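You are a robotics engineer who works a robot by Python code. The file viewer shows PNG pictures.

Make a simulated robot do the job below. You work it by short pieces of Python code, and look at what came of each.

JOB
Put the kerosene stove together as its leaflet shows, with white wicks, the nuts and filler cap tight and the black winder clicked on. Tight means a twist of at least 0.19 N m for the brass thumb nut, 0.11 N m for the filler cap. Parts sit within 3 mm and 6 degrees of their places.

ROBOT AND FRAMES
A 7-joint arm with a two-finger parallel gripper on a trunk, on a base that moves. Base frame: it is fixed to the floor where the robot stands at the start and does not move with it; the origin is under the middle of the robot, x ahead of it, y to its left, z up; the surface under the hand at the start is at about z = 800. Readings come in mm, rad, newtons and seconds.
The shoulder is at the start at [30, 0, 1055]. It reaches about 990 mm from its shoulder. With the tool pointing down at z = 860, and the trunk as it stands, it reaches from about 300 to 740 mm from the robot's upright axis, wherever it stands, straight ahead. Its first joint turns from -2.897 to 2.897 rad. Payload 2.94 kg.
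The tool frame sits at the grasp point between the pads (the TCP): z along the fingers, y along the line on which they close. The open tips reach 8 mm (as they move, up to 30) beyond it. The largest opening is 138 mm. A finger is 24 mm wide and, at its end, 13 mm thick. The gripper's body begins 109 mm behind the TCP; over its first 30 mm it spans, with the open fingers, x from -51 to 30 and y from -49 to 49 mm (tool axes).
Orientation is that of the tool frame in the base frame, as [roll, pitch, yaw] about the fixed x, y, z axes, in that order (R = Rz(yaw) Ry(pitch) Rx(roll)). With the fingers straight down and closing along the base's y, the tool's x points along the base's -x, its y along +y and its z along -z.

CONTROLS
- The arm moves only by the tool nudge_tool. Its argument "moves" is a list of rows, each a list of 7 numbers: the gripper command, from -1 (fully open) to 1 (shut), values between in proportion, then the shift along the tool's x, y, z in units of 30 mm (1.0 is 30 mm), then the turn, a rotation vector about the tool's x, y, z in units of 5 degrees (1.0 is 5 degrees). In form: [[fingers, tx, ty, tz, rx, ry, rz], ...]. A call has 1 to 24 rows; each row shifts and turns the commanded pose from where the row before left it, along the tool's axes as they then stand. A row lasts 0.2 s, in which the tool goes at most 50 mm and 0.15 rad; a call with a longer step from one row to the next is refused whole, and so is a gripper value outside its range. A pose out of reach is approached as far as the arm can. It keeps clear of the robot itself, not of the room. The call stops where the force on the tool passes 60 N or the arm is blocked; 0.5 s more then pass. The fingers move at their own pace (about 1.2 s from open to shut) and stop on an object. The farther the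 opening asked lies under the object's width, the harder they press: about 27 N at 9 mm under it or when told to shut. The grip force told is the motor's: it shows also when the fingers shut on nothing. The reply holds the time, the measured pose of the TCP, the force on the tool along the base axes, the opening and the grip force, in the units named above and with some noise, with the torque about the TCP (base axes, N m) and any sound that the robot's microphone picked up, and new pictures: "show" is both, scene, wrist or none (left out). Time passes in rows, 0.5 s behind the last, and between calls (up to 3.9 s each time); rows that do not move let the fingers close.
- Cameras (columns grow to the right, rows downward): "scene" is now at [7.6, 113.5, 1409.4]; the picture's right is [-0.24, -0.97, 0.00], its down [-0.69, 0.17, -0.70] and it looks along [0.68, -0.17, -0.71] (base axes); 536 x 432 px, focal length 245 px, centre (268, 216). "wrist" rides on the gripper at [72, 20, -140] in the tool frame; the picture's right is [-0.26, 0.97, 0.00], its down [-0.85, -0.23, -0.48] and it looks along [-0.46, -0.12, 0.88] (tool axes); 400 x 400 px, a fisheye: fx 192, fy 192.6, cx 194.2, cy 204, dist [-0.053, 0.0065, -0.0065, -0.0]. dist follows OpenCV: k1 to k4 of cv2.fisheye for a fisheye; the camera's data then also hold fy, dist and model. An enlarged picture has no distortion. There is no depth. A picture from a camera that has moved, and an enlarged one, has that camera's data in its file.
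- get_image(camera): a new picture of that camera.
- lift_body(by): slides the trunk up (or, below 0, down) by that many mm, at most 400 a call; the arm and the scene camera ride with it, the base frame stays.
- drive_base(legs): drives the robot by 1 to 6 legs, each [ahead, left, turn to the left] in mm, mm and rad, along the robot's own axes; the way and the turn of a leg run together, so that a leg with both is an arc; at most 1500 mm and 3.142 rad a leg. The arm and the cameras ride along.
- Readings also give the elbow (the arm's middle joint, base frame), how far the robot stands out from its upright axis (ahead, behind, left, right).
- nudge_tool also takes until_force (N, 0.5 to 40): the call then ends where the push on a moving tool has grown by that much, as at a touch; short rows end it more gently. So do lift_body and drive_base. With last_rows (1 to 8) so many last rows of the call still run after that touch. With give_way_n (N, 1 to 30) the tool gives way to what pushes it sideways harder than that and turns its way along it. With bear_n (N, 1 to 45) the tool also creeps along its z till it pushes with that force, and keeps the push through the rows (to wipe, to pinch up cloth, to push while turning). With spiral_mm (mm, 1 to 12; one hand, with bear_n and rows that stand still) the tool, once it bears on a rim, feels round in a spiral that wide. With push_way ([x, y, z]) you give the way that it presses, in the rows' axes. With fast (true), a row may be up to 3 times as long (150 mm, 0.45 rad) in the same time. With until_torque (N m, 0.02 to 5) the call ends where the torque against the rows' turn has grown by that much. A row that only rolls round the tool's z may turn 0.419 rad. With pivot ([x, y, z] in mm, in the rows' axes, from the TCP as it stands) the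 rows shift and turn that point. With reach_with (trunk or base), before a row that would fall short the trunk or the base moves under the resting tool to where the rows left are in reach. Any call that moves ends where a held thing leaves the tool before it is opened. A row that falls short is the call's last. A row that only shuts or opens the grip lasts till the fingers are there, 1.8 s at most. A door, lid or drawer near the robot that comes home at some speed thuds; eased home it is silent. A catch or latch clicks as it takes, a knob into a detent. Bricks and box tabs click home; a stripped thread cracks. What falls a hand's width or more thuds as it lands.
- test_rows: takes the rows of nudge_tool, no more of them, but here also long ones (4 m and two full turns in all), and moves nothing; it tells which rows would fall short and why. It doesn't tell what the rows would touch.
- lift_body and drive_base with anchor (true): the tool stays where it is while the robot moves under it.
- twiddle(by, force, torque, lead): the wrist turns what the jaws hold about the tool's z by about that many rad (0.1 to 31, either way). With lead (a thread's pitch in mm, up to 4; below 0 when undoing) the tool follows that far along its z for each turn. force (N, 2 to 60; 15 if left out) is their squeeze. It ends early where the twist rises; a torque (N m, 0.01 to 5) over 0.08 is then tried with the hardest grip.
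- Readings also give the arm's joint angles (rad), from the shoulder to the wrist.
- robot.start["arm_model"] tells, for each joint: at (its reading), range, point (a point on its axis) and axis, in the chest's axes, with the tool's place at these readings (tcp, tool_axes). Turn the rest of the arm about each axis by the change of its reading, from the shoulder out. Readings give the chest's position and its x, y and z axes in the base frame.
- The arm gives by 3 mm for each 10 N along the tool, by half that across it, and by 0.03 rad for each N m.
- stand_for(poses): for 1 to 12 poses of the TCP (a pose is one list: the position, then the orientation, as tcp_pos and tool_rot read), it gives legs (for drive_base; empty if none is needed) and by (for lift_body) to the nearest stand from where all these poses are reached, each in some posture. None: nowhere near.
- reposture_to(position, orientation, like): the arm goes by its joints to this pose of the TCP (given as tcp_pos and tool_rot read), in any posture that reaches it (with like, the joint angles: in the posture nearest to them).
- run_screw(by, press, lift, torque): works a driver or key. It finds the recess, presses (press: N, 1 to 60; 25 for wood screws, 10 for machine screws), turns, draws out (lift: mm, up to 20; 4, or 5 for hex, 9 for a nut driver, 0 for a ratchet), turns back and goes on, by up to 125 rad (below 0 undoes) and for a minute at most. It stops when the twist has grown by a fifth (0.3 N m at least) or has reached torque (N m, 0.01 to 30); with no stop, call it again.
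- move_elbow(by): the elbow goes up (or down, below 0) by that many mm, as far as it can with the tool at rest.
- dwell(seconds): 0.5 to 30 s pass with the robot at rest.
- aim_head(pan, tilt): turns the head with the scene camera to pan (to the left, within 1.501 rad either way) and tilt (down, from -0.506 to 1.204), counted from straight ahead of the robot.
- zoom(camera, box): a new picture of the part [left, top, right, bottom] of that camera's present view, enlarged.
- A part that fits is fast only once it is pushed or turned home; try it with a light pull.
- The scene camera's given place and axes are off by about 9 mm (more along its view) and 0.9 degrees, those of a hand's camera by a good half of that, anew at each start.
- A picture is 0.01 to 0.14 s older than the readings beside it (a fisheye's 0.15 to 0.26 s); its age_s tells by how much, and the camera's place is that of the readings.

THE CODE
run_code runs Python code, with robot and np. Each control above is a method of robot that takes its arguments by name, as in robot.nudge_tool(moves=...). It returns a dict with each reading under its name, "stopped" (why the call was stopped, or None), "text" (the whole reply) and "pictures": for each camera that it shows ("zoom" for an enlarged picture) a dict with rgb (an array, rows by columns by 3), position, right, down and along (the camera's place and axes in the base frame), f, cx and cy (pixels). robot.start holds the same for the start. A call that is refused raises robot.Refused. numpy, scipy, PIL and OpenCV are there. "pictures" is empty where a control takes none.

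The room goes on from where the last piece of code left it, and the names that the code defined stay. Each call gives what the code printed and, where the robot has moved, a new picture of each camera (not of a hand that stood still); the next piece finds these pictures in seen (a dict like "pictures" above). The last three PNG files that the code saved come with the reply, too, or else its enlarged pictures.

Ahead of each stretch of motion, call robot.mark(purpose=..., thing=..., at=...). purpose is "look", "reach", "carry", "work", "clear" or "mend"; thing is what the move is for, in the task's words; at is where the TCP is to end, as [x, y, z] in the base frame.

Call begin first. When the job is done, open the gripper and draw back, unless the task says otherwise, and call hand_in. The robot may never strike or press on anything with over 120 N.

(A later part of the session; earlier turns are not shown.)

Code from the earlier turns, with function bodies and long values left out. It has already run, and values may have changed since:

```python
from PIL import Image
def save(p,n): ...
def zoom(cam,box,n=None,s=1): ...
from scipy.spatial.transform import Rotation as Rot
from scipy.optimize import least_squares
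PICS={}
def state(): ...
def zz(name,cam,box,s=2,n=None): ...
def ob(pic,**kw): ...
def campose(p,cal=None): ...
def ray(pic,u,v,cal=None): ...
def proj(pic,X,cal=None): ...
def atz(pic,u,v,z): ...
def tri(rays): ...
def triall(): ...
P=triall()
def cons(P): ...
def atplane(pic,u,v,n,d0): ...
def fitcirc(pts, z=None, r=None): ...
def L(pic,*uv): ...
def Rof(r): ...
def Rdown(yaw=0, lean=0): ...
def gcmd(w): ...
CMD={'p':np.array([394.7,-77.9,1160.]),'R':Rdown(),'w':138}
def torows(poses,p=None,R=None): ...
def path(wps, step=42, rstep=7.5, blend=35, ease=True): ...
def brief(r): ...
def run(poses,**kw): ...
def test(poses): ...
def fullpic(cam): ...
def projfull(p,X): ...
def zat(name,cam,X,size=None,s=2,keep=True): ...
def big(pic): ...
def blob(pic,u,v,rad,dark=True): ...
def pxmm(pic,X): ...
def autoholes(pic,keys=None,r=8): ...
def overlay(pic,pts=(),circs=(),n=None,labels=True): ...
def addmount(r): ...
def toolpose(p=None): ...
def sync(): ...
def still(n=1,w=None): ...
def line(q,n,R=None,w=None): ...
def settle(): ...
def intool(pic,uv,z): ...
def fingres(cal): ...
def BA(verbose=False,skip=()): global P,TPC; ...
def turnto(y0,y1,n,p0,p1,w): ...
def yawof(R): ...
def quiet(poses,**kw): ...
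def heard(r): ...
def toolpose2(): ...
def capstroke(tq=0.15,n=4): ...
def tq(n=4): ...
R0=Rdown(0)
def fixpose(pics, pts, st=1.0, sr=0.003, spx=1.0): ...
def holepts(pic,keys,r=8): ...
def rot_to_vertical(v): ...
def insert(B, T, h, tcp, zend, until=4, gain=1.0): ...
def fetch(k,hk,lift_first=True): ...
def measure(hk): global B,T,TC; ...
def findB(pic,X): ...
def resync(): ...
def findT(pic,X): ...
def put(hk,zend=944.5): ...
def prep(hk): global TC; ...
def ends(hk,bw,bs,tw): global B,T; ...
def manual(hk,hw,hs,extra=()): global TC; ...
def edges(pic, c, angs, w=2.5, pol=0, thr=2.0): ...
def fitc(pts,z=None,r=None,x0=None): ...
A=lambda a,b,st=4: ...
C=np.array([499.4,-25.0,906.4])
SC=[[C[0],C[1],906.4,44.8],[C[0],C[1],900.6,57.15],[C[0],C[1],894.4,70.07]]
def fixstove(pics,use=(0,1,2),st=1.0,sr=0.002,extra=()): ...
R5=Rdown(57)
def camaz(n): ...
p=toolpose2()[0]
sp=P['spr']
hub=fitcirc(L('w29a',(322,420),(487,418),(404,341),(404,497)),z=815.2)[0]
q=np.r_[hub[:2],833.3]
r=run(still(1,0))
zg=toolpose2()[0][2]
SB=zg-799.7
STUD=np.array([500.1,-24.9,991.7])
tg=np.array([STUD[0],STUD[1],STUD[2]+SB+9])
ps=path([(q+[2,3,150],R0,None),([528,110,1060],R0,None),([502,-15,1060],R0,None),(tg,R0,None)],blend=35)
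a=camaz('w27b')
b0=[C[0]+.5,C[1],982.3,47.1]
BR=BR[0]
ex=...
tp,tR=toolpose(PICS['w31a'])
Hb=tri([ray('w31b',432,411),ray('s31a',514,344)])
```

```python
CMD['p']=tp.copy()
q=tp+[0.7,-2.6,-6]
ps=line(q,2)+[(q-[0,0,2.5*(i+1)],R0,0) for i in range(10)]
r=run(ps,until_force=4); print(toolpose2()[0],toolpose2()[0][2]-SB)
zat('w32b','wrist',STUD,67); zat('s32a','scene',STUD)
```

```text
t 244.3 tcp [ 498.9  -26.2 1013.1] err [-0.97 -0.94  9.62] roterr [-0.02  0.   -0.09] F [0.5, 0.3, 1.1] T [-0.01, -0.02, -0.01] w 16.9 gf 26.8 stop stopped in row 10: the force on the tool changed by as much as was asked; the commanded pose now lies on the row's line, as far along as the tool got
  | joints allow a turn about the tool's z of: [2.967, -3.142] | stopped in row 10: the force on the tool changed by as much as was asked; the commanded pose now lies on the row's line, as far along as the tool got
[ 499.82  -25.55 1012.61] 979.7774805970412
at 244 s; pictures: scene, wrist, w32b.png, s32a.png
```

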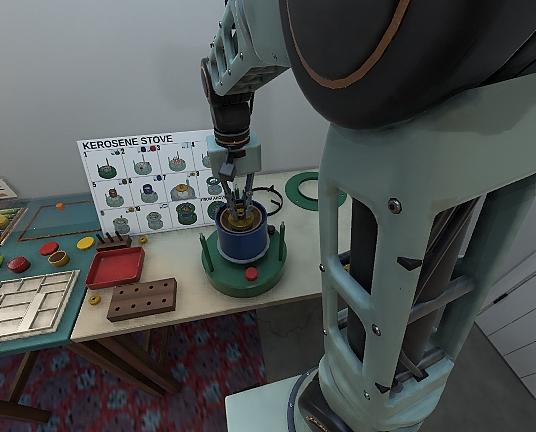

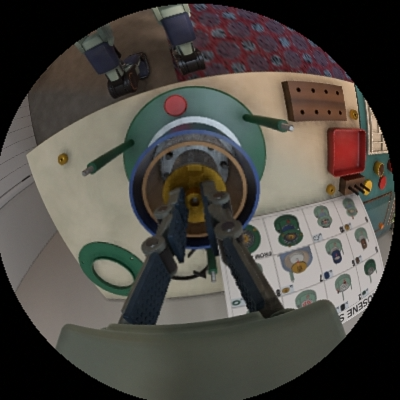

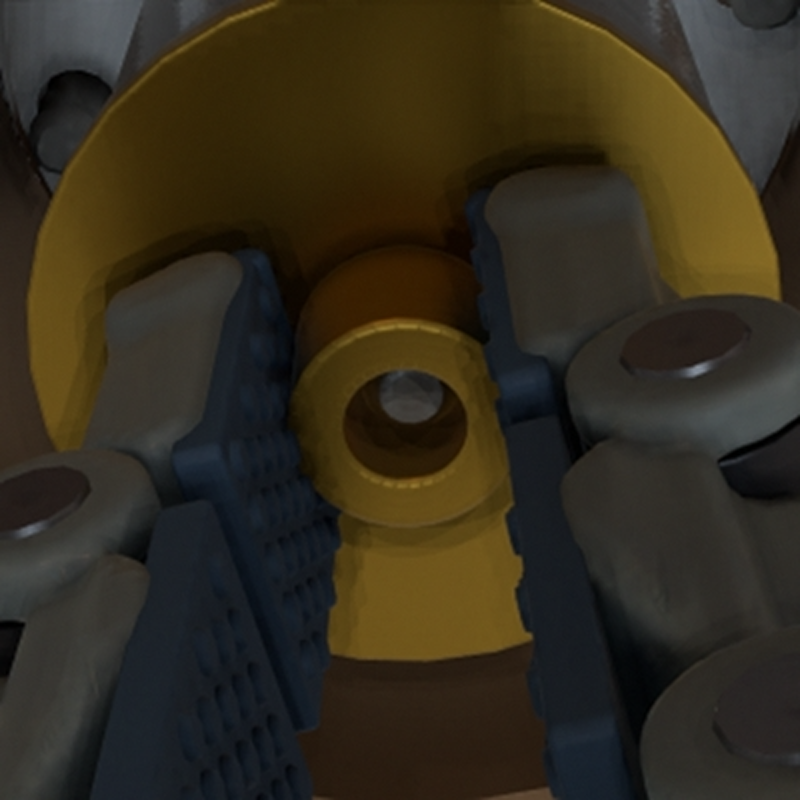

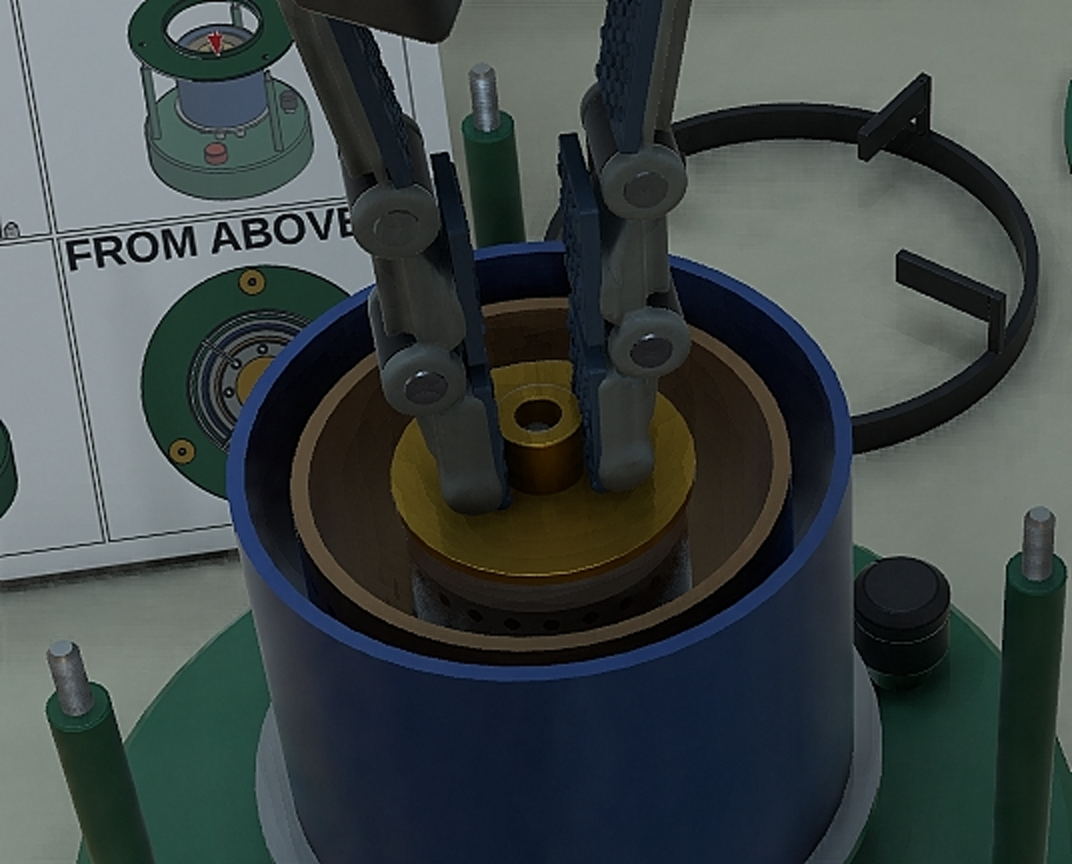

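```python
rh2=tri([ray('w23c',359,143),ray('w26b',351,57)]); print(rh2, atz('w23c',359,143,802.7),atz('w26b',351,57,802.7),P['rh0'],P['rh1'])
RH=np.array([P['rh0'],P['rh1'],atz('w26b',351,57,802.7)]); RC=RH.mean(0); print(RC,np.linalg.norm((RH-RC)[:,:2],axis=1),np.degrees(np.arctan2(*(RH-RC).T[1::-1])))
p=toolpose2()[0]; CMD.update(p=p.copy(),R=R0,w=0)
robot.mark(purpose='clear',thing='brass flame spreader',at=list(p+[0,0,50]))
run([(p,R0,27)])
R8=Rdown(87)
G=RC+94*np.array([np.cos(np.radians(177)),np.sin(np.radians(177)),0])
robot.mark(purpose='reach',thing='top ring',at=[G[0],G[1],829])
ps=path([(p+[0,0,55],R0,30),([580,-190,1050],Rdown(45),60),([G[0],G[1],930],R8,68),([G[0],G[1],872],R8,68)],blend=40)
test(ps); run(ps); settle()
zat('w33a','wrist',G,130); overlay('w33a',P,[[*RC[:2],802.7,120],[*RC[:2],812.7,71.7]])
zat('w33b','wrist',RC,160); overlay('w33b',P,[[*RC[:2],802.7,120],[*RC[:2],812.7,71.7]])
zat('s33a','scene',C+[0,0,90],110); overlay('s33a',P)
```

```text
(array([ 704.66, -438.35,  806.16]), [np.float64(0.21664241708584997), np.float64(0.21664241708601614)]) [ 707.04 -440.34  802.7 ] [ 707.83 -438.54  802.7 ] [ 715.59 -255.98  803.04] [ 868.62 -354.65  803.37]
[ 764.01 -349.72  803.04] [105.51 104.72 105.09] [ 117.32   -2.7  -122.32]
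t 244.9 tcp [ 498.8  -26.2 1013.1] err [-1.02 -0.65  0.49] roterr [-0.02  0.   -0.09] F [0.3, 0.2, -0.9] T [0.01, -0.01, -0.01] w 26.6 gf 0.0 stop None
  | mean force: [0.06, -0.15, 0.25] | joints allow a turn about the tool's z of: [2.967, -3.142]
16 rows every row is in reach
t 248.7 tcp [ 672.  -345.3  873.1] err [ 1.86 -0.5   1.1 ] roterr [-0.18 -0.14  0.01] F [-0.1, 0.1, -0.8] T [0.02, 0.0, -0.03] w 67.4 gf 0.0 stop None
  | joints allow a turn about the tool's z of: [5.411, -1.396]
at [ 670.31 -345.99  873.22] rot [-0.16 -0.18  0.03] F [-0.2, 0.6, 0.2] T [0.0, -0.04, 0.0] w 67.4
at 249 s; pictures: scene, wrist, w33a.png, w33b.png, s33a.png
```

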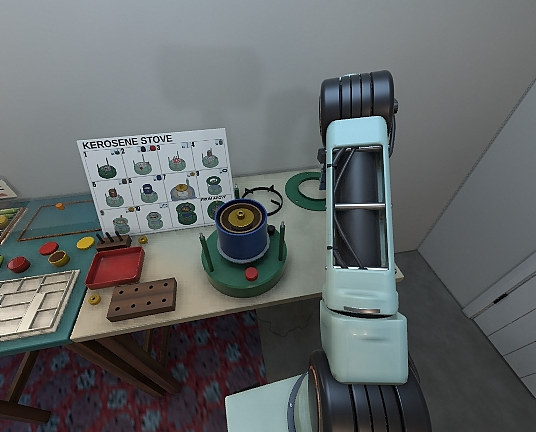

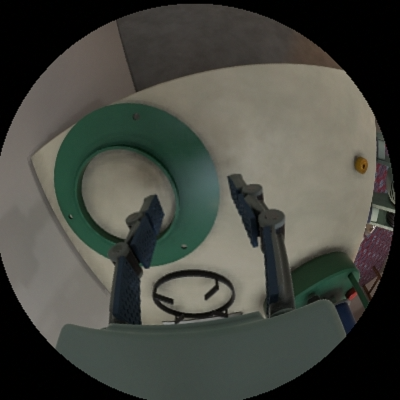

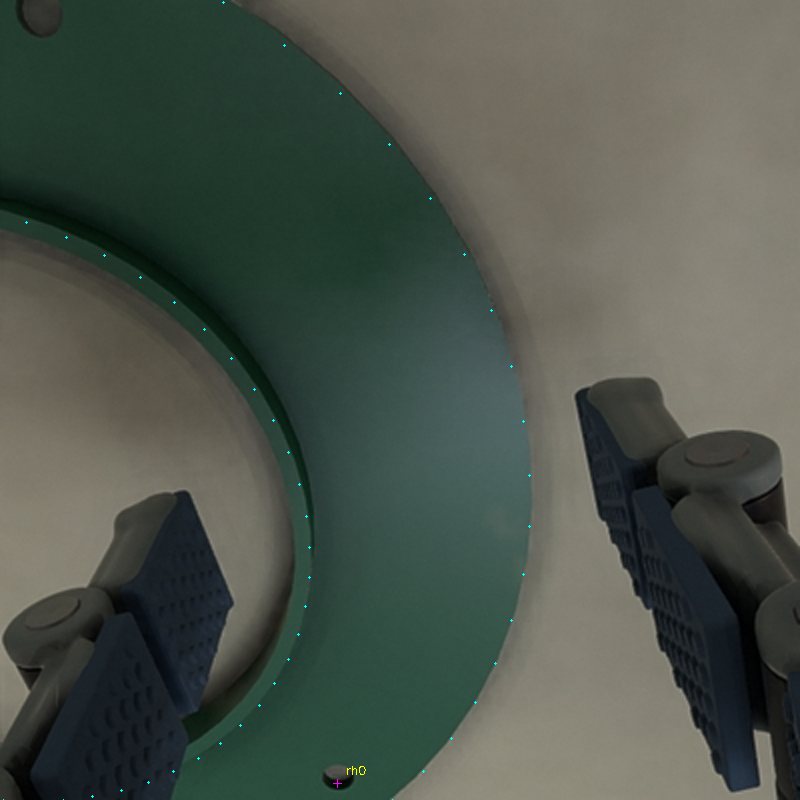

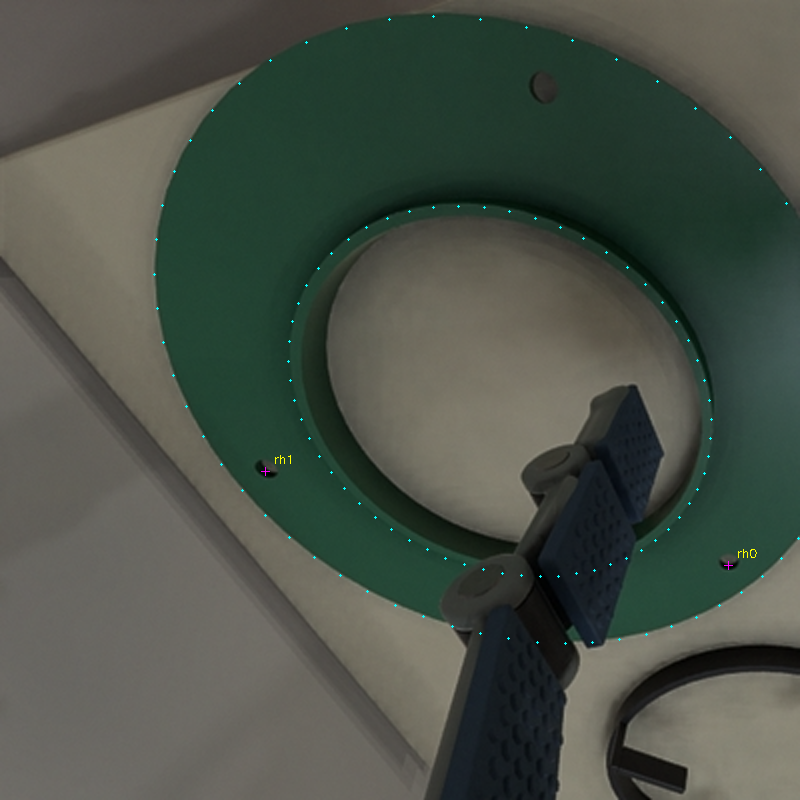

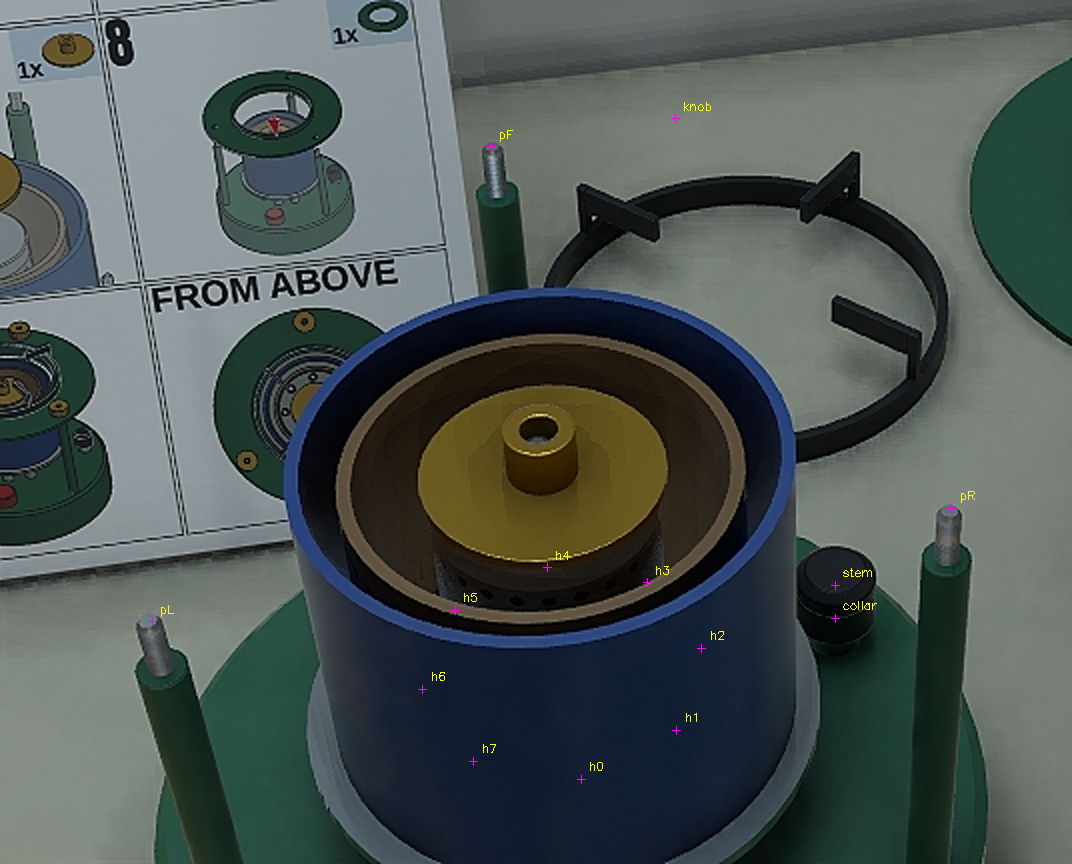

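```python
ims=[]
for k in ('pL','pF','pR'):
    zat('s'+k,'scene',P[k]-[0,0,8],30); ims.append(big('s'+k)[132:732,336:736])
Image.fromarray(np.clip(np.hstack(ims).astype(float)*1.6,0,255).astype(np.uint8)).save('posts.png')
zat('w33c','wrist',G+[-25,-20,0],67)
import os
for k in ('pL','pF','pR'): os.remove('s'+k+'.png')
```

```text
at 249 s; pictures: posts.png, w33c.png
```

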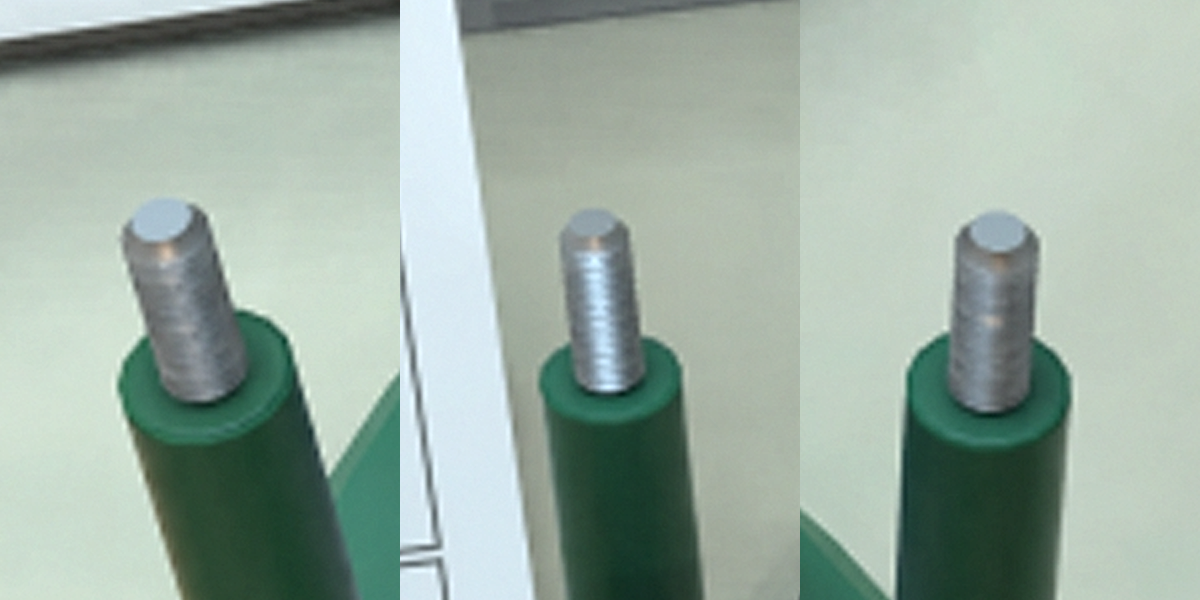

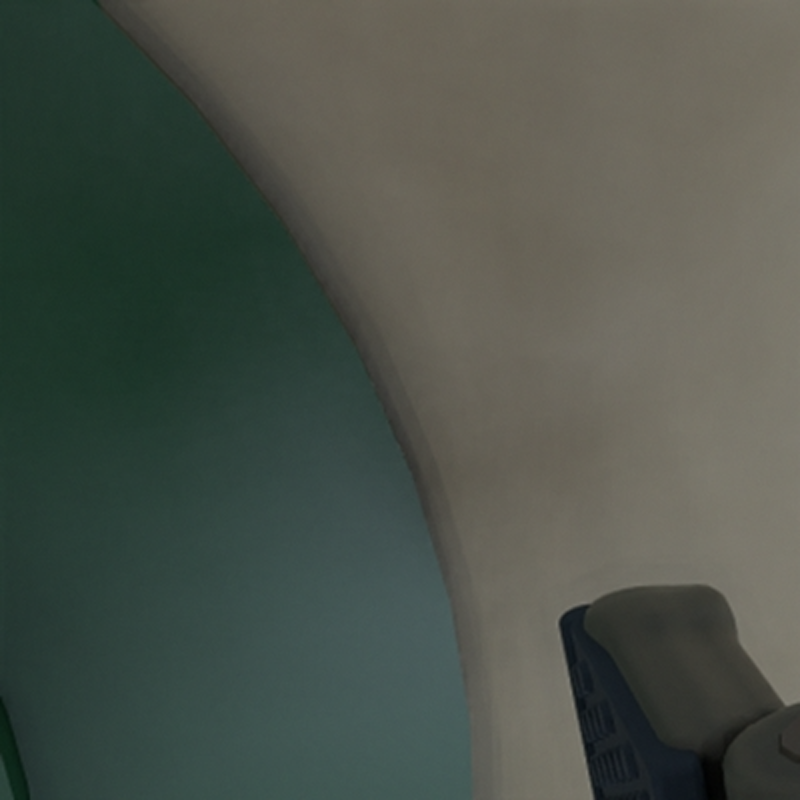

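```python
tops={'pL':(161+336,219+132),'pF':(594-400+336,223+132),'pR':(997-800+336,231+132)}
sh={'pL':(206+336,374+132),'pF':(611-400+336,378+132),'pR':(990-800+336,386+132)}
for z in (1002,1003,1004,1005):
    Q=np.array([atz('s'+k,*tops[k],z) for k in tops]); print(z,Q.mean(0),np.linalg.norm((Q-Q.mean(0))[:,:2],axis=1),np.degrees(np.arctan2(*(Q-Q.mean(0)).T[1::-1])))
for z in (986,987,988,989):
    Q=np.array([atz('s'+k,*sh[k],z) for k in tops]); print(z,Q.mean(0))
RH=np.array([atz('w33b',729,562,802.7),atz('w33b',266,468,802.7),atz('w33b',543,87,802.7)]); RC=RH.mean(0); print(RC,np.linalg.norm((RH-RC)[:,:2],axis=1),np.degrees(np.arctan2(*(RH-RC).T[1::-1])))
print(fitc(edges('w33b',[*RC[:2],802.7,120],A(0,360)),z=802.7,x0=[*RC[:2],802.7,120]))
print(fitc(edges('w33b',[*RC[:2],799.7,68],A(-60,100)),z=799.7,x0=[*RC[:2],802.7,68]))
print('hole dia',np.linalg.norm(atz('w33a',17,10,802.7)-atz('w33a',62,18,802.7)))
print('blue top',fitc(edges('s33a',[C[0]+1,C[1],987.5,63],A(-90,90),w=1.5)+edges('w31a',[C[0]+1,C[1],987.5,63],A(100,260),w=1.5),x0=[C[0]+1,C[1],987.5,63]))
```

```text
1002 [ 502.22  -25.16 1002.  ] [105.93 105.74 105.77] [ 116.97   -3.07 -122.96]
1003 [ 501.16  -25.07 1003.  ] [105.67 105.48 105.51] [ 116.97   -3.07 -122.96]
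1004 [ 500.1   -24.98 1004.  ] [105.4  105.21 105.25] [ 116.97   -3.07 -122.96]
1005 [ 499.04  -24.89 1005.  ] [105.14 104.95 104.98] [ 116.97   -3.07 -122.96]
986 [501.89 -25.19 986.  ]
987 [500.87 -25.11 987.  ]
988 [499.85 -25.02 988.  ]
989 [498.83 -24.93 989.  ]
[ 763.11 -350.52  802.7 ] [105.16 105.13 105.02] [ 117.36   -2.72 -122.67]
(array([ 763.35, -350.49,  802.7 ,  119.89]), 55, 67)
(array([ 762.99, -350.73,  799.7 ,   67.5 ]), 31, 33)
hole dia 7.908483810476178
blue top (array([500.15, -25.66, 987.86,  63.03]), 78, 83)
at 249 s; pictures: none, as the robot has not moved
```

```python
PC=np.array([499.45,-24.93,1004.6]); PAZ=-3.07
POST={k:PC+105.1*np.array([np.cos(np.radians(PAZ+d)),np.sin(np.radians(PAZ+d)),0]) for k,d in (('F',0),('L',120),('R',240))}
RC=np.array([763.2,-350.5,802.7]); aa=np.radians(177.3)
G=RC+93.3*np.array([np.cos(aa),np.sin(aa),0]); R8=Rdown(87.3)
sync()
run(path([(np.r_[G[:2],835],R8,66)],step=22))
r=run(line(np.r_[G[:2],824],6),until_force=2.5); print(toolpose2()[0])
zat('w34a','wrist',G,100)
```

```text
t 250.4 tcp [ 670.1 -345.6  835.1] err [0.1 0.5 0.1] roterr [ 0.11 -0.04  0.05] F [0.2, -0.6, 0.6] T [0.0, 0.01, 0.0] w 66.1 gf 0.0 stop None
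  | joints allow a turn about the tool's z of: [5.411, -1.396]
t 252.0 tcp [ 670.5 -346.1  828.2] err [0.5 0.  4.2] roterr [ 0.11 -0.04  0.05] F [0.1, -0.6, 0.6] T [-0.02, -0.02, 0.0] w 66.1 gf 0.1 stop stopped in row 5: the force on the tool changed by as much as was asked; the commanded pose now lies on the row's line, as far along as the tool got
  | joints allow a turn about the tool's z of: [5.411, -1.396] | stopped in row 5: the force on the tool changed by as much as was asked; the commanded pose now lies on the row's line, as far along as the tool got
[ 670.71 -345.58  828.25]
at 252 s; pictures: scene, wrist, w34a.png
```

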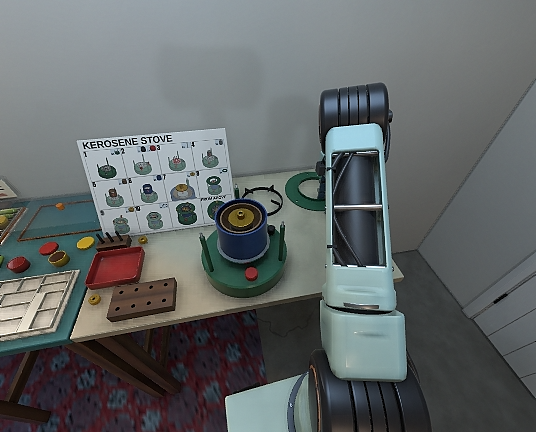

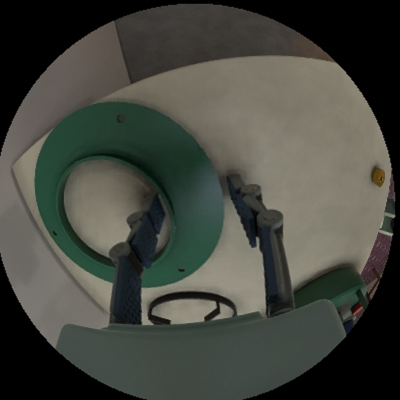

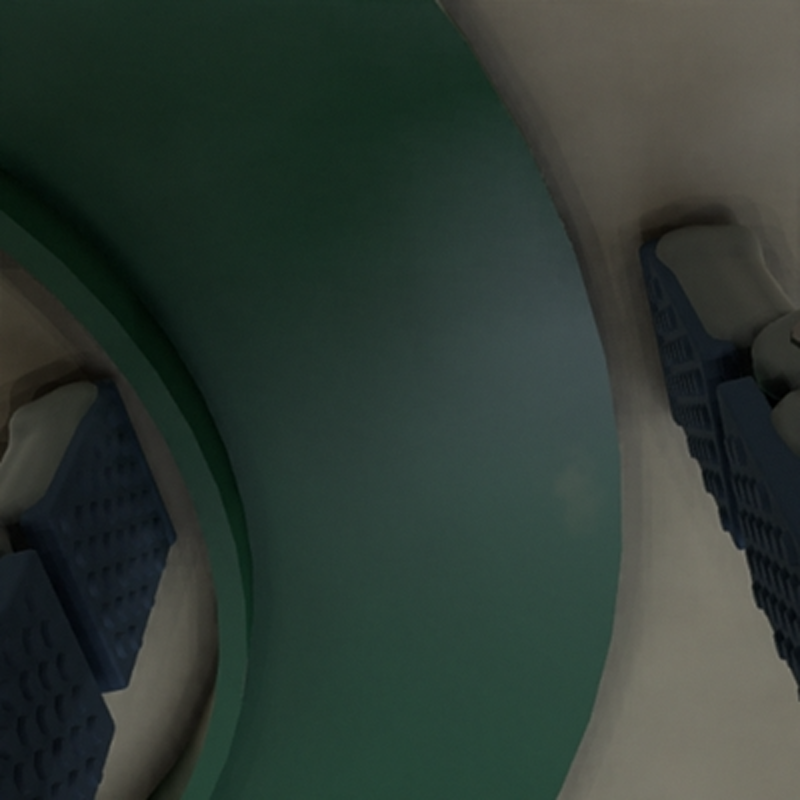

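```python
CMD.update(p=toolpose2()[0],R=R8)
q=CMD['p']+[0,0,0.7]
r=run([(q,R8,0),(q,R8,0)]); zg=toolpose2()[0][2]; print(zg)
robot.mark(purpose='carry',thing='top ring',at=[406,-20,1017])
zat('w35a','wrist',RC,170)
if r['grip_width']>45:
    r=run(path([(q+[0,0,28],R8,0)],step=12)); settle()
    zat('w35b','wrist',RC+[0,0,28],170); zat('w35c','wrist',G+[0,0,28],100)
    tp,tR=toolpose(); dz=tp[2]-zg
    overlay('w35b',{},[[*RC[:2],802.7+dz,120],[*RC[:2],812.7+dz,71.7]])
```

```text
t 252.9 tcp [ 670.4 -344.8  830.2] err [-0.31  0.78  1.25] roterr [0.12 0.09 0.05] F [0.6, -0.3, 3.3] T [0.1, 0.3, 0.0] w 50.0 gf 26.7 stop None
  | joints allow a turn about the tool's z of: [5.411, -1.396]
830.5789606419969
t 254.0 tcp [ 671.3 -343.4  857.6] err [0.59 2.18 0.65] roterr [ 0.2   0.6  -0.06] F [0.3, -0.6, -2.4] T [0.02, 0.23, -0.05] w 50.0 gf 26.8 stop None
  | joints allow a turn about the tool's z of: [5.411, -1.396]
at [ 672.05 -343.97  856.49] rot [0.15 0.45 0.05] F [-1.1, -0.2, -3.2] T [0.02, 0.28, 0.01] w 50.0
at 255 s; pictures: scene, wrist, w35a.png, w35c.png, w35b.png
```

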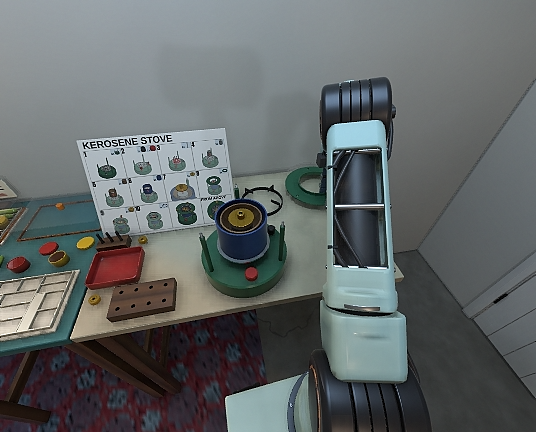

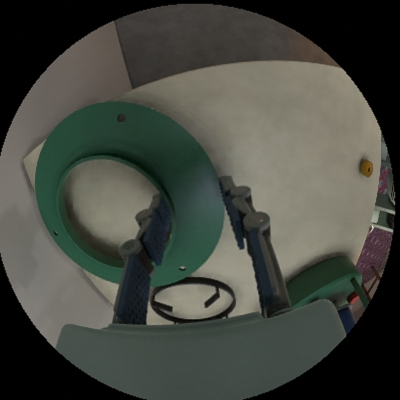

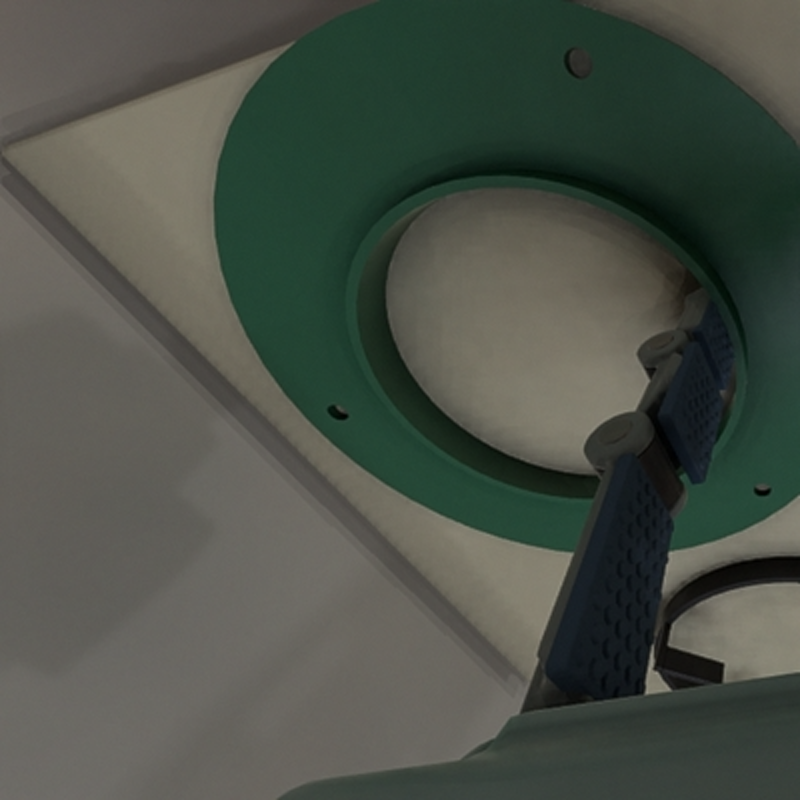

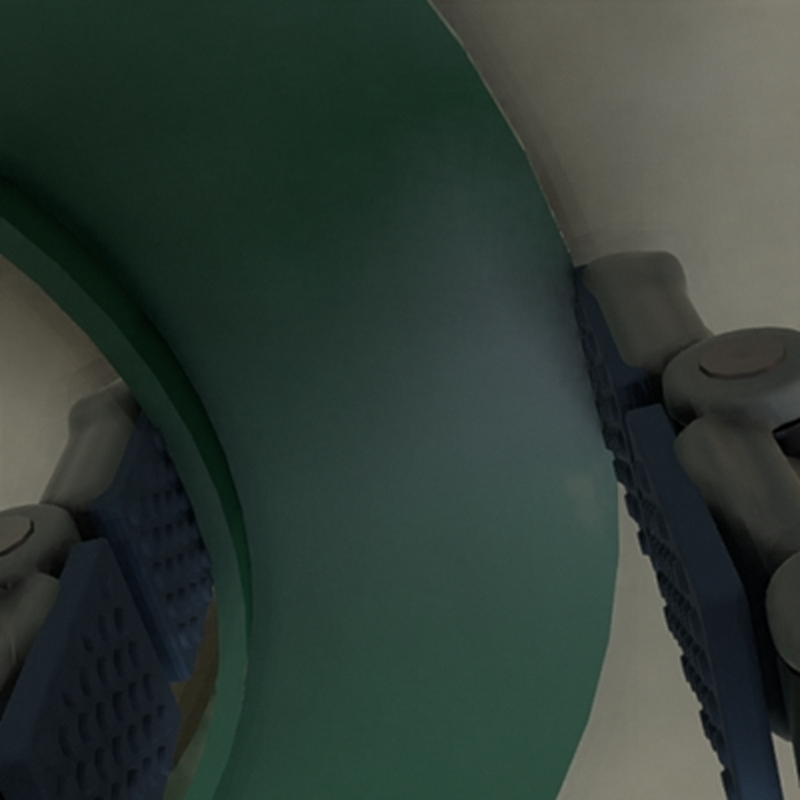

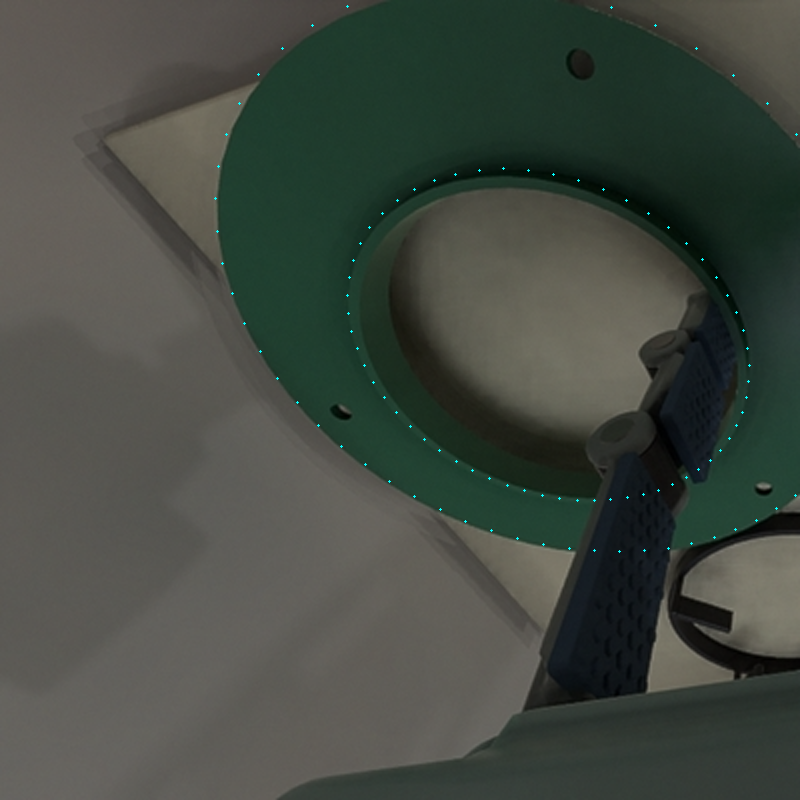

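```python
aa=np.radians(180+PAZ)
Rr=Rot.from_euler('y',-0.9,degrees=True).as_matrix()@Rdown(90+PAZ)
tg=np.r_[PC[:2]+93.3*np.array([np.cos(aa),np.sin(aa)]),1046]
CMD['p']=toolpose2()[0]
ps=path([([655,-335,1000],R8,None),([590,-260,1075],Rr,None),(tg+[8,-15,28],Rr,None),(tg,Rr,None)],step=30,blend=45)
test(ps); run(ps); settle()
zat('w36a','wrist',PC+[0,0,12],180); zat('s36a','scene',PC+[0,0,0],125)
tp,tR=toolpose()
for n in ('w36a','s36a'): overlay(n,POST,[[*PC[:2],tp[2]-27.5,120]])
```

```text
21 rows every row is in reach
t 259.8 tcp [ 405.1  -20.9 1044.8] err [-1.18 -0.97 -1.2 ] roterr [0.02 0.29 0.19] F [-0.4, 0.3, -3.1] T [0.03, 0.26, 0.02] w 50.0 gf 26.8 stop None
  | joints allow a turn about the tool's z of: [1.745, -1.92]
at [ 404.26  -21.33 1046.59] rot [0.02 0.34 0.24] F [-0.3, 0.2, -2.8] T [-0.01, 0.25, 0.01] w 50.0
at 260 s; pictures: scene, wrist, w36a.png, s36a.png
```

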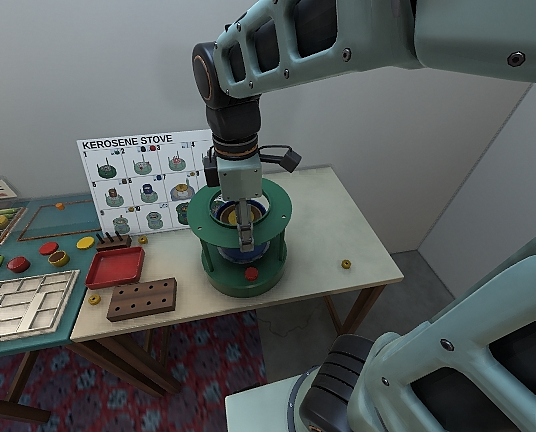

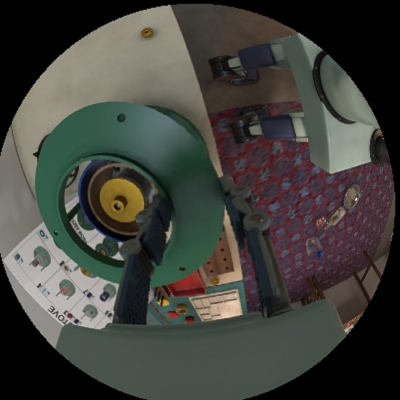

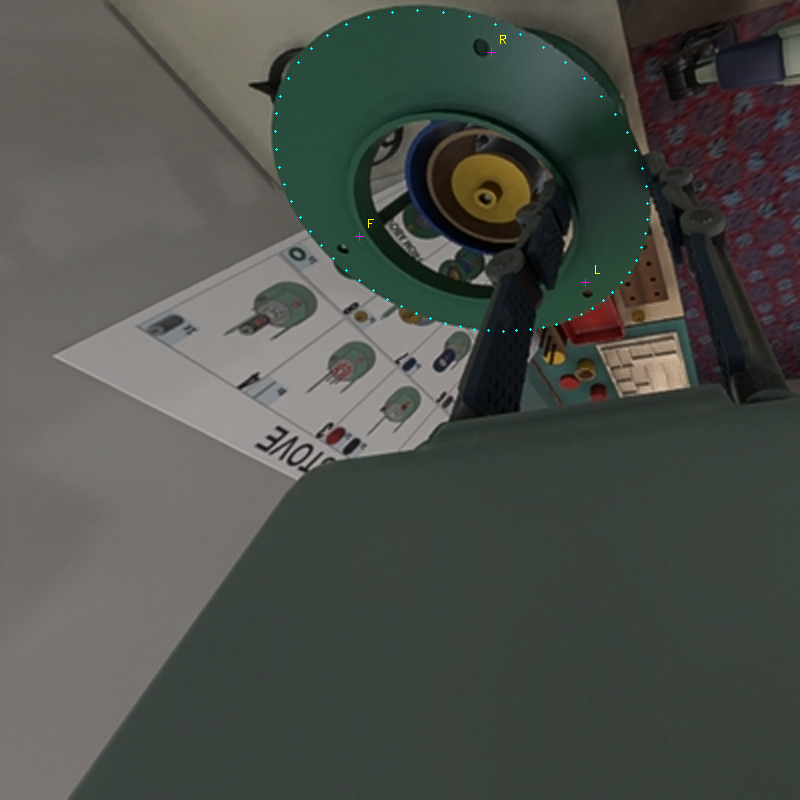

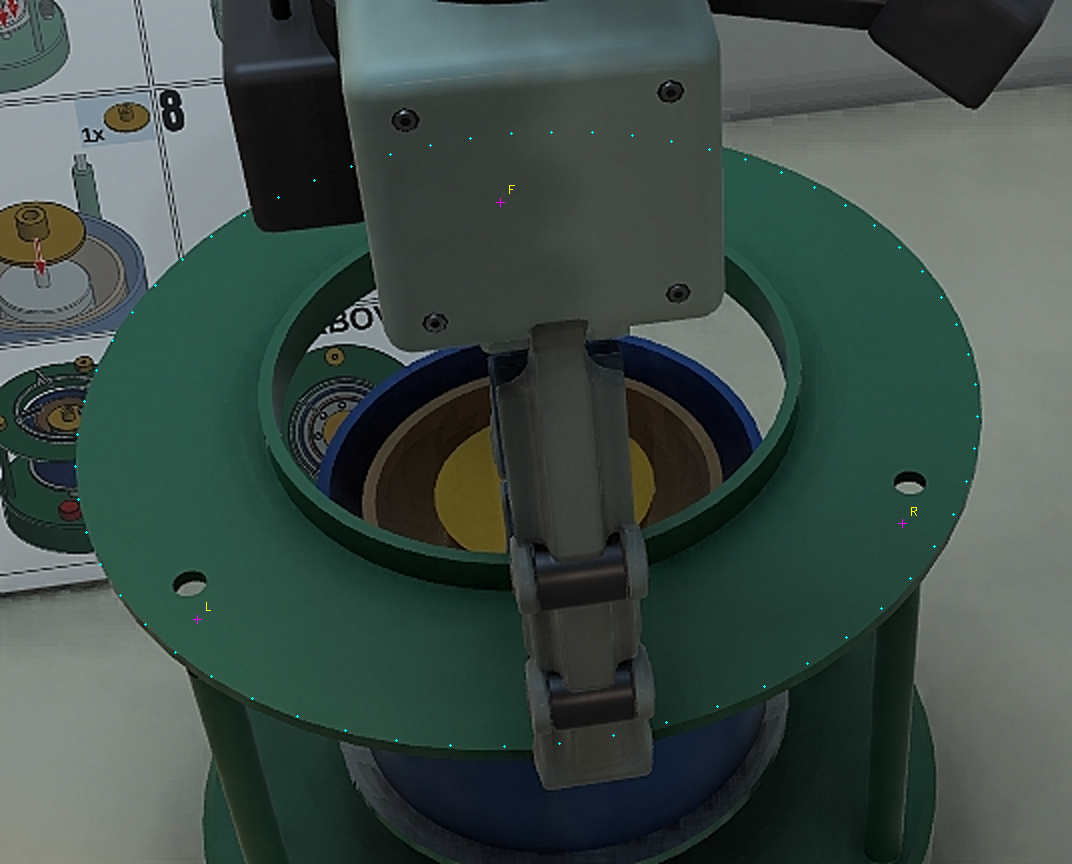

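```python
zr=tp[2]-27.5
for k in POST: zat('wr'+k,'wrist',np.r_[POST[k][:2],zr],40)
for k in 'LR': zat('sr'+k,'scene',np.r_[POST[k][:2],zr],30)
zat('w36b','wrist',STUD,80)
for k in POST: os.remove('wr'+k+'.png')
for k in 'LR': os.remove('sr'+k+'.png')
def cen(n,X,hw=150):
    u,v=np.round(proj(n,X)).astype(int); im=np.pad(big(n),((400,400),(400,400),(0,0)))
    return np.clip(im[v+400-hw:v+400+hw,u+400-hw:u+400+hw].astype(float)*2,0,255).astype(np.uint8),(u-hw,v-hw)
tiles=[cen('wr'+k,np.r_[POST[k][:2],zr]) for k in 'FLR']+[cen('sr'+k,np.r_[POST[k][:2],zr]) for k in 'LR']
Image.fromarray(np.vstack([np.hstack([t[0] for t in tiles[:3]]),np.hstack([t[0] for t in tiles[3:]]+[tiles[0][0]*0])])).save('tiles.png'); print([t[1] for t in tiles])
```

```text
[(np.int64(316), np.int64(216)), (np.int64(261), np.int64(226)), (np.int64(294), np.int64(298)), (np.int64(385), np.int64(281)), (np.int64(385), np.int64(282))]
at 260 s; pictures: w36b.png, tiles.png
```

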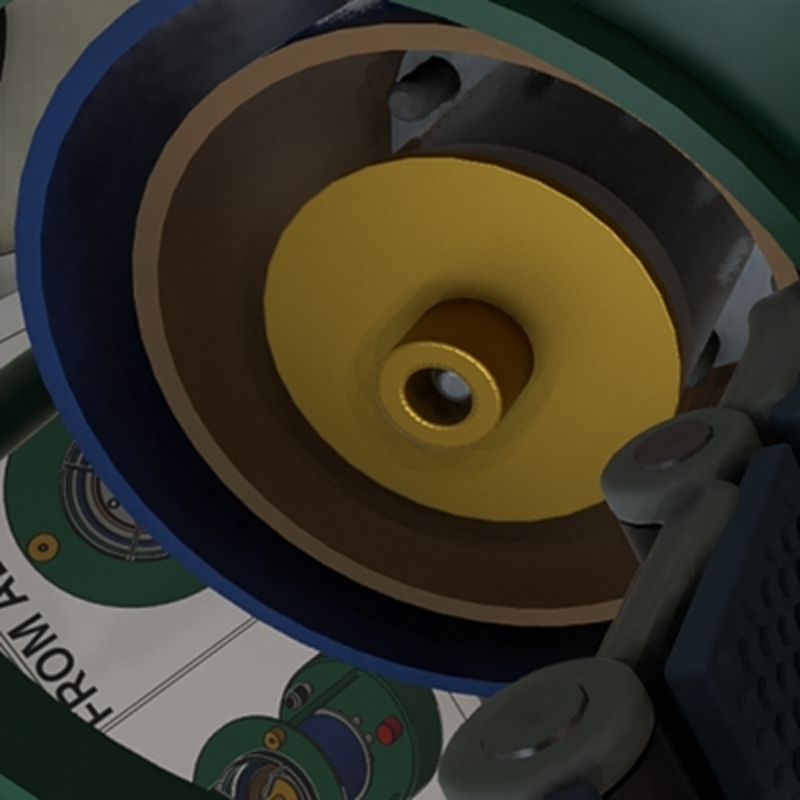

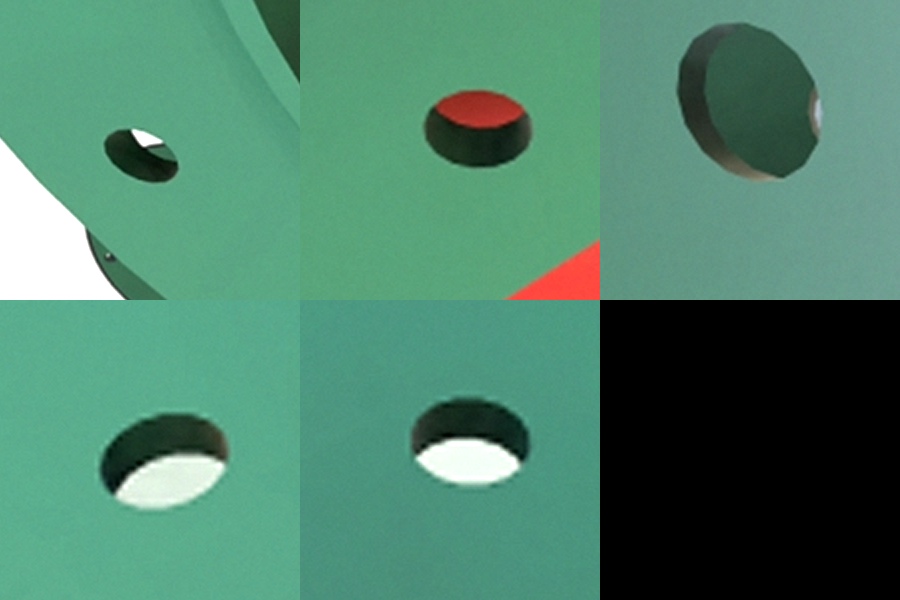

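```python
off=[t[1] for t in tiles]
HO=[('wrF','F',(141.5+off[0][0],155+off[0][1])),('wrL','L',(478.5-300+off[1][0],128.5+off[1][1])),('wrR','R',(749.5-600+off[2][0],101.5+off[2][1])),
    ('srL','L',(164+off[3][0],461-300+off[3][1])),('srR','R',(470.5-300+off[4][0],441.5-300+off[4][1]))]
BL=np.array([500.15,-25.66,987.86,63.03])
wp=['w36a','w36b','wrF','wrL','wrR']
def ringfit(HO,wp,Efix,pfix,Ering,zr):
    base={n:(np.array(PICS[n].setdefault('pos0',np.array(PICS[n]['position'],float))),PICS[n].setdefault('ax0',np.array([PICS[n][k] for k in('right','down','along')],float))) for n in wp}
    loc={k:np.r_[POST[k][:2]-PC[:2],0] for k in POST}
    def ap(x):
        Q=Rot.from_rotvec(x[3:6]).as_matrix()
        for n in wp: PICS[n]['position']=base[n][0]+x[:3]; PICS[n]['right'],PICS[n]['down'],PICS[n]['along']=base[n][1]@Q.T
    def f(x):
        ap(x); c=np.r_[PC[:2],zr]+x[6:9]; Q=Rot.from_rotvec(x[9:]).as_matrix(); r=[]
        for n,k,uv in HO: r+=list((proj(n,c+Q@loc[k])-uv)/pxmm(n,c+loc[k])/0.1)
        for e,cc in Efix: r.append((np.linalg.norm(atz(*e,cc[2])[:2]-cc[:2])-cc[3])/0.4)
        for n,X,uv in pfix: r+=list((proj(n,X)-uv)/pxmm(n,X)/0.2)
        for e in Ering:
            X=atplane(*e,Q[:,2],Q[:,2]@c); r.append((np.linalg.norm(X-c)-119.9)/0.5)
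        return np.r_[r,x[:3]/1.2,x[3:6]/0.003]
    s=least_squares(f,np.zeros(12),x_scale=[1,1,1,.003,.003,.003]*2,loss='soft_l1'); s=least_squares(f,s.x,x_scale=[1,1,1,.003,.003,.003]*2,loss='cauchy'); ap(s.x)
    print('cam',s.x[:3],np.degrees(s.x[3:6]),'ring',s.x[6:9],np.degrees(s.x[9:]),'hole res mm',s.fun[:2*len(HO)]*0.1)
    return np.r_[PC[:2],zr]+s.x[6:9],Rot.from_rotvec(s.x[9:]).as_matrix()
Efix=[(e,BR) for e in edges('w36b',BR,A(-110,100,6),w=2.5,pol=-1)]
print(len(Efix))
rc=[*PC[:2],zr,119.9]
Ering=edges('s36a',rc,A(-110,-25,5),w=3)+edges('s36a',rc,A(45,90,5),w=3)
c,Q=ringfit(HO,wp,Efix,[('w36b',STUD,np.array([453,384]))],Ering,zr)
print(c,toolpose(PICS['w36b'])[0])
for k in POST: print(k,c+Q@np.r_[POST[k][:2]-PC[:2],0]-POST[k])
overlay('w36b',dict(s=STUD),[BR,BL])
```

```text
35
cam [0.65 1.03 0.59] [ 0.01 -0.02  0.01] ring [-1.64 -0.61  2.02] [-0.06 -0.75  0.51] hole res mm [ 0.03  0.   -0.01  0.01  0.01 -0.    0.02 -0.   -0.01  0.01]
[ 497.81  -25.54 1021.11] [ 404.94  -20.26 1047.21]
F [-1.61  0.32 17.9 ]
L [-2.47 -1.04 15.78]
R [-0.85 -1.12 15.86]
at 260 s; pictures: w36b.png
```

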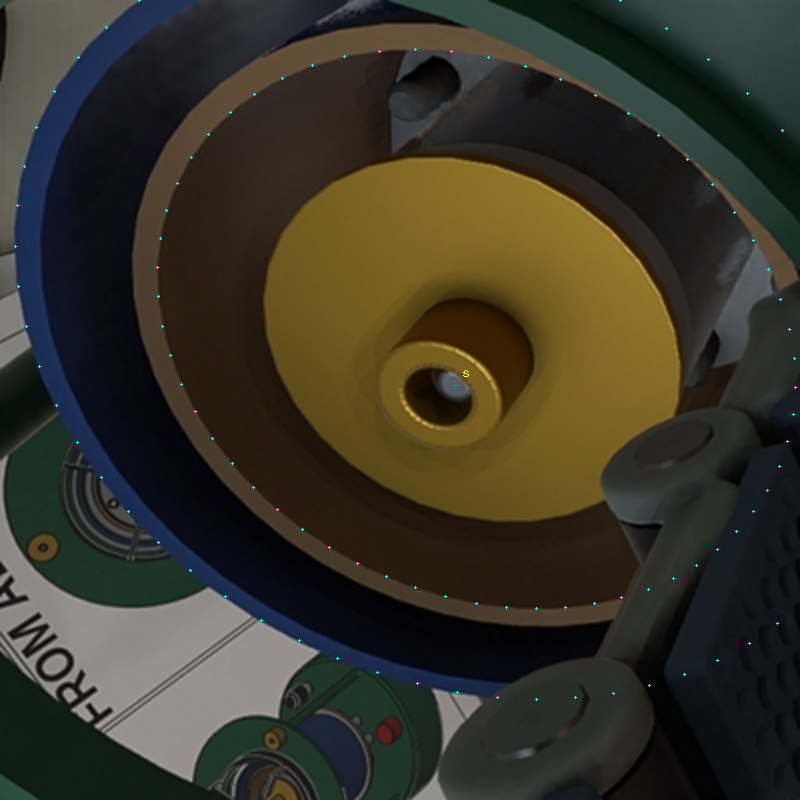

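```python
tp=toolpose(PICS['w36b'])[0]; CMD['p']=tp.copy()
newp=np.r_[PC[:2],1010.8]+Q.T@(tp-c); newR=Q.T@CMD['R']
run(line(newp,3,R=newR)); settle()
def ringshots(zr):
    global tiles
    for k in POST: zat('wr'+k,'wrist',np.r_[POST[k][:2],zr],40); os.remove('wr'+k+'.png')
    for k in 'LR': zat('sr'+k,'scene',np.r_[POST[k][:2],zr],30); os.remove('sr'+k+'.png')
    zat('w36b','wrist',STUD,80); zat('s36a','scene',PC,125)
    tiles=[cen('wr'+k,np.r_[POST[k][:2],zr]) for k in 'FLR']+[cen('sr'+k,np.r_[POST[k][:2],zr]) for k in 'LR']
    Image.fromarray(np.vstack([np.hstack([t[0] for t in tiles[:3]]),np.hstack([t[0] for t in tiles[3:]]+[tiles[0][0]*0])])).save('tiles.png'); print([t[1] for t in tiles])
ringshots(1010.8)
```

```text
t 261.2 tcp [ 407.9  -20.8 1038.4] err [ 0.91 -1.95  0.27] roterr [ 0.05 -0.07  0.19] F [0.9, -0.1, -2.5] T [0.01, 0.23, 0.02] w 50.0 gf 26.8 stop None
  | joints allow a turn about the tool's z of: [1.571, -1.92]
at [ 406.65  -20.74 1038.  ] rot [0.02 0.02 0.19] F [-0.1, -1.1, -2.3] T [0.03, 0.26, -0.02] w 50.0
[(np.int64(316), np.int64(215)), (np.int64(258), np.int64(227)), (np.int64(294), np.int64(298)), (np.int64(384), np.int64(282)), (np.int64(386), np.int64(282))]
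at 262 s; pictures: scene, wrist, w36b.png, s36a.png, tiles.png
```

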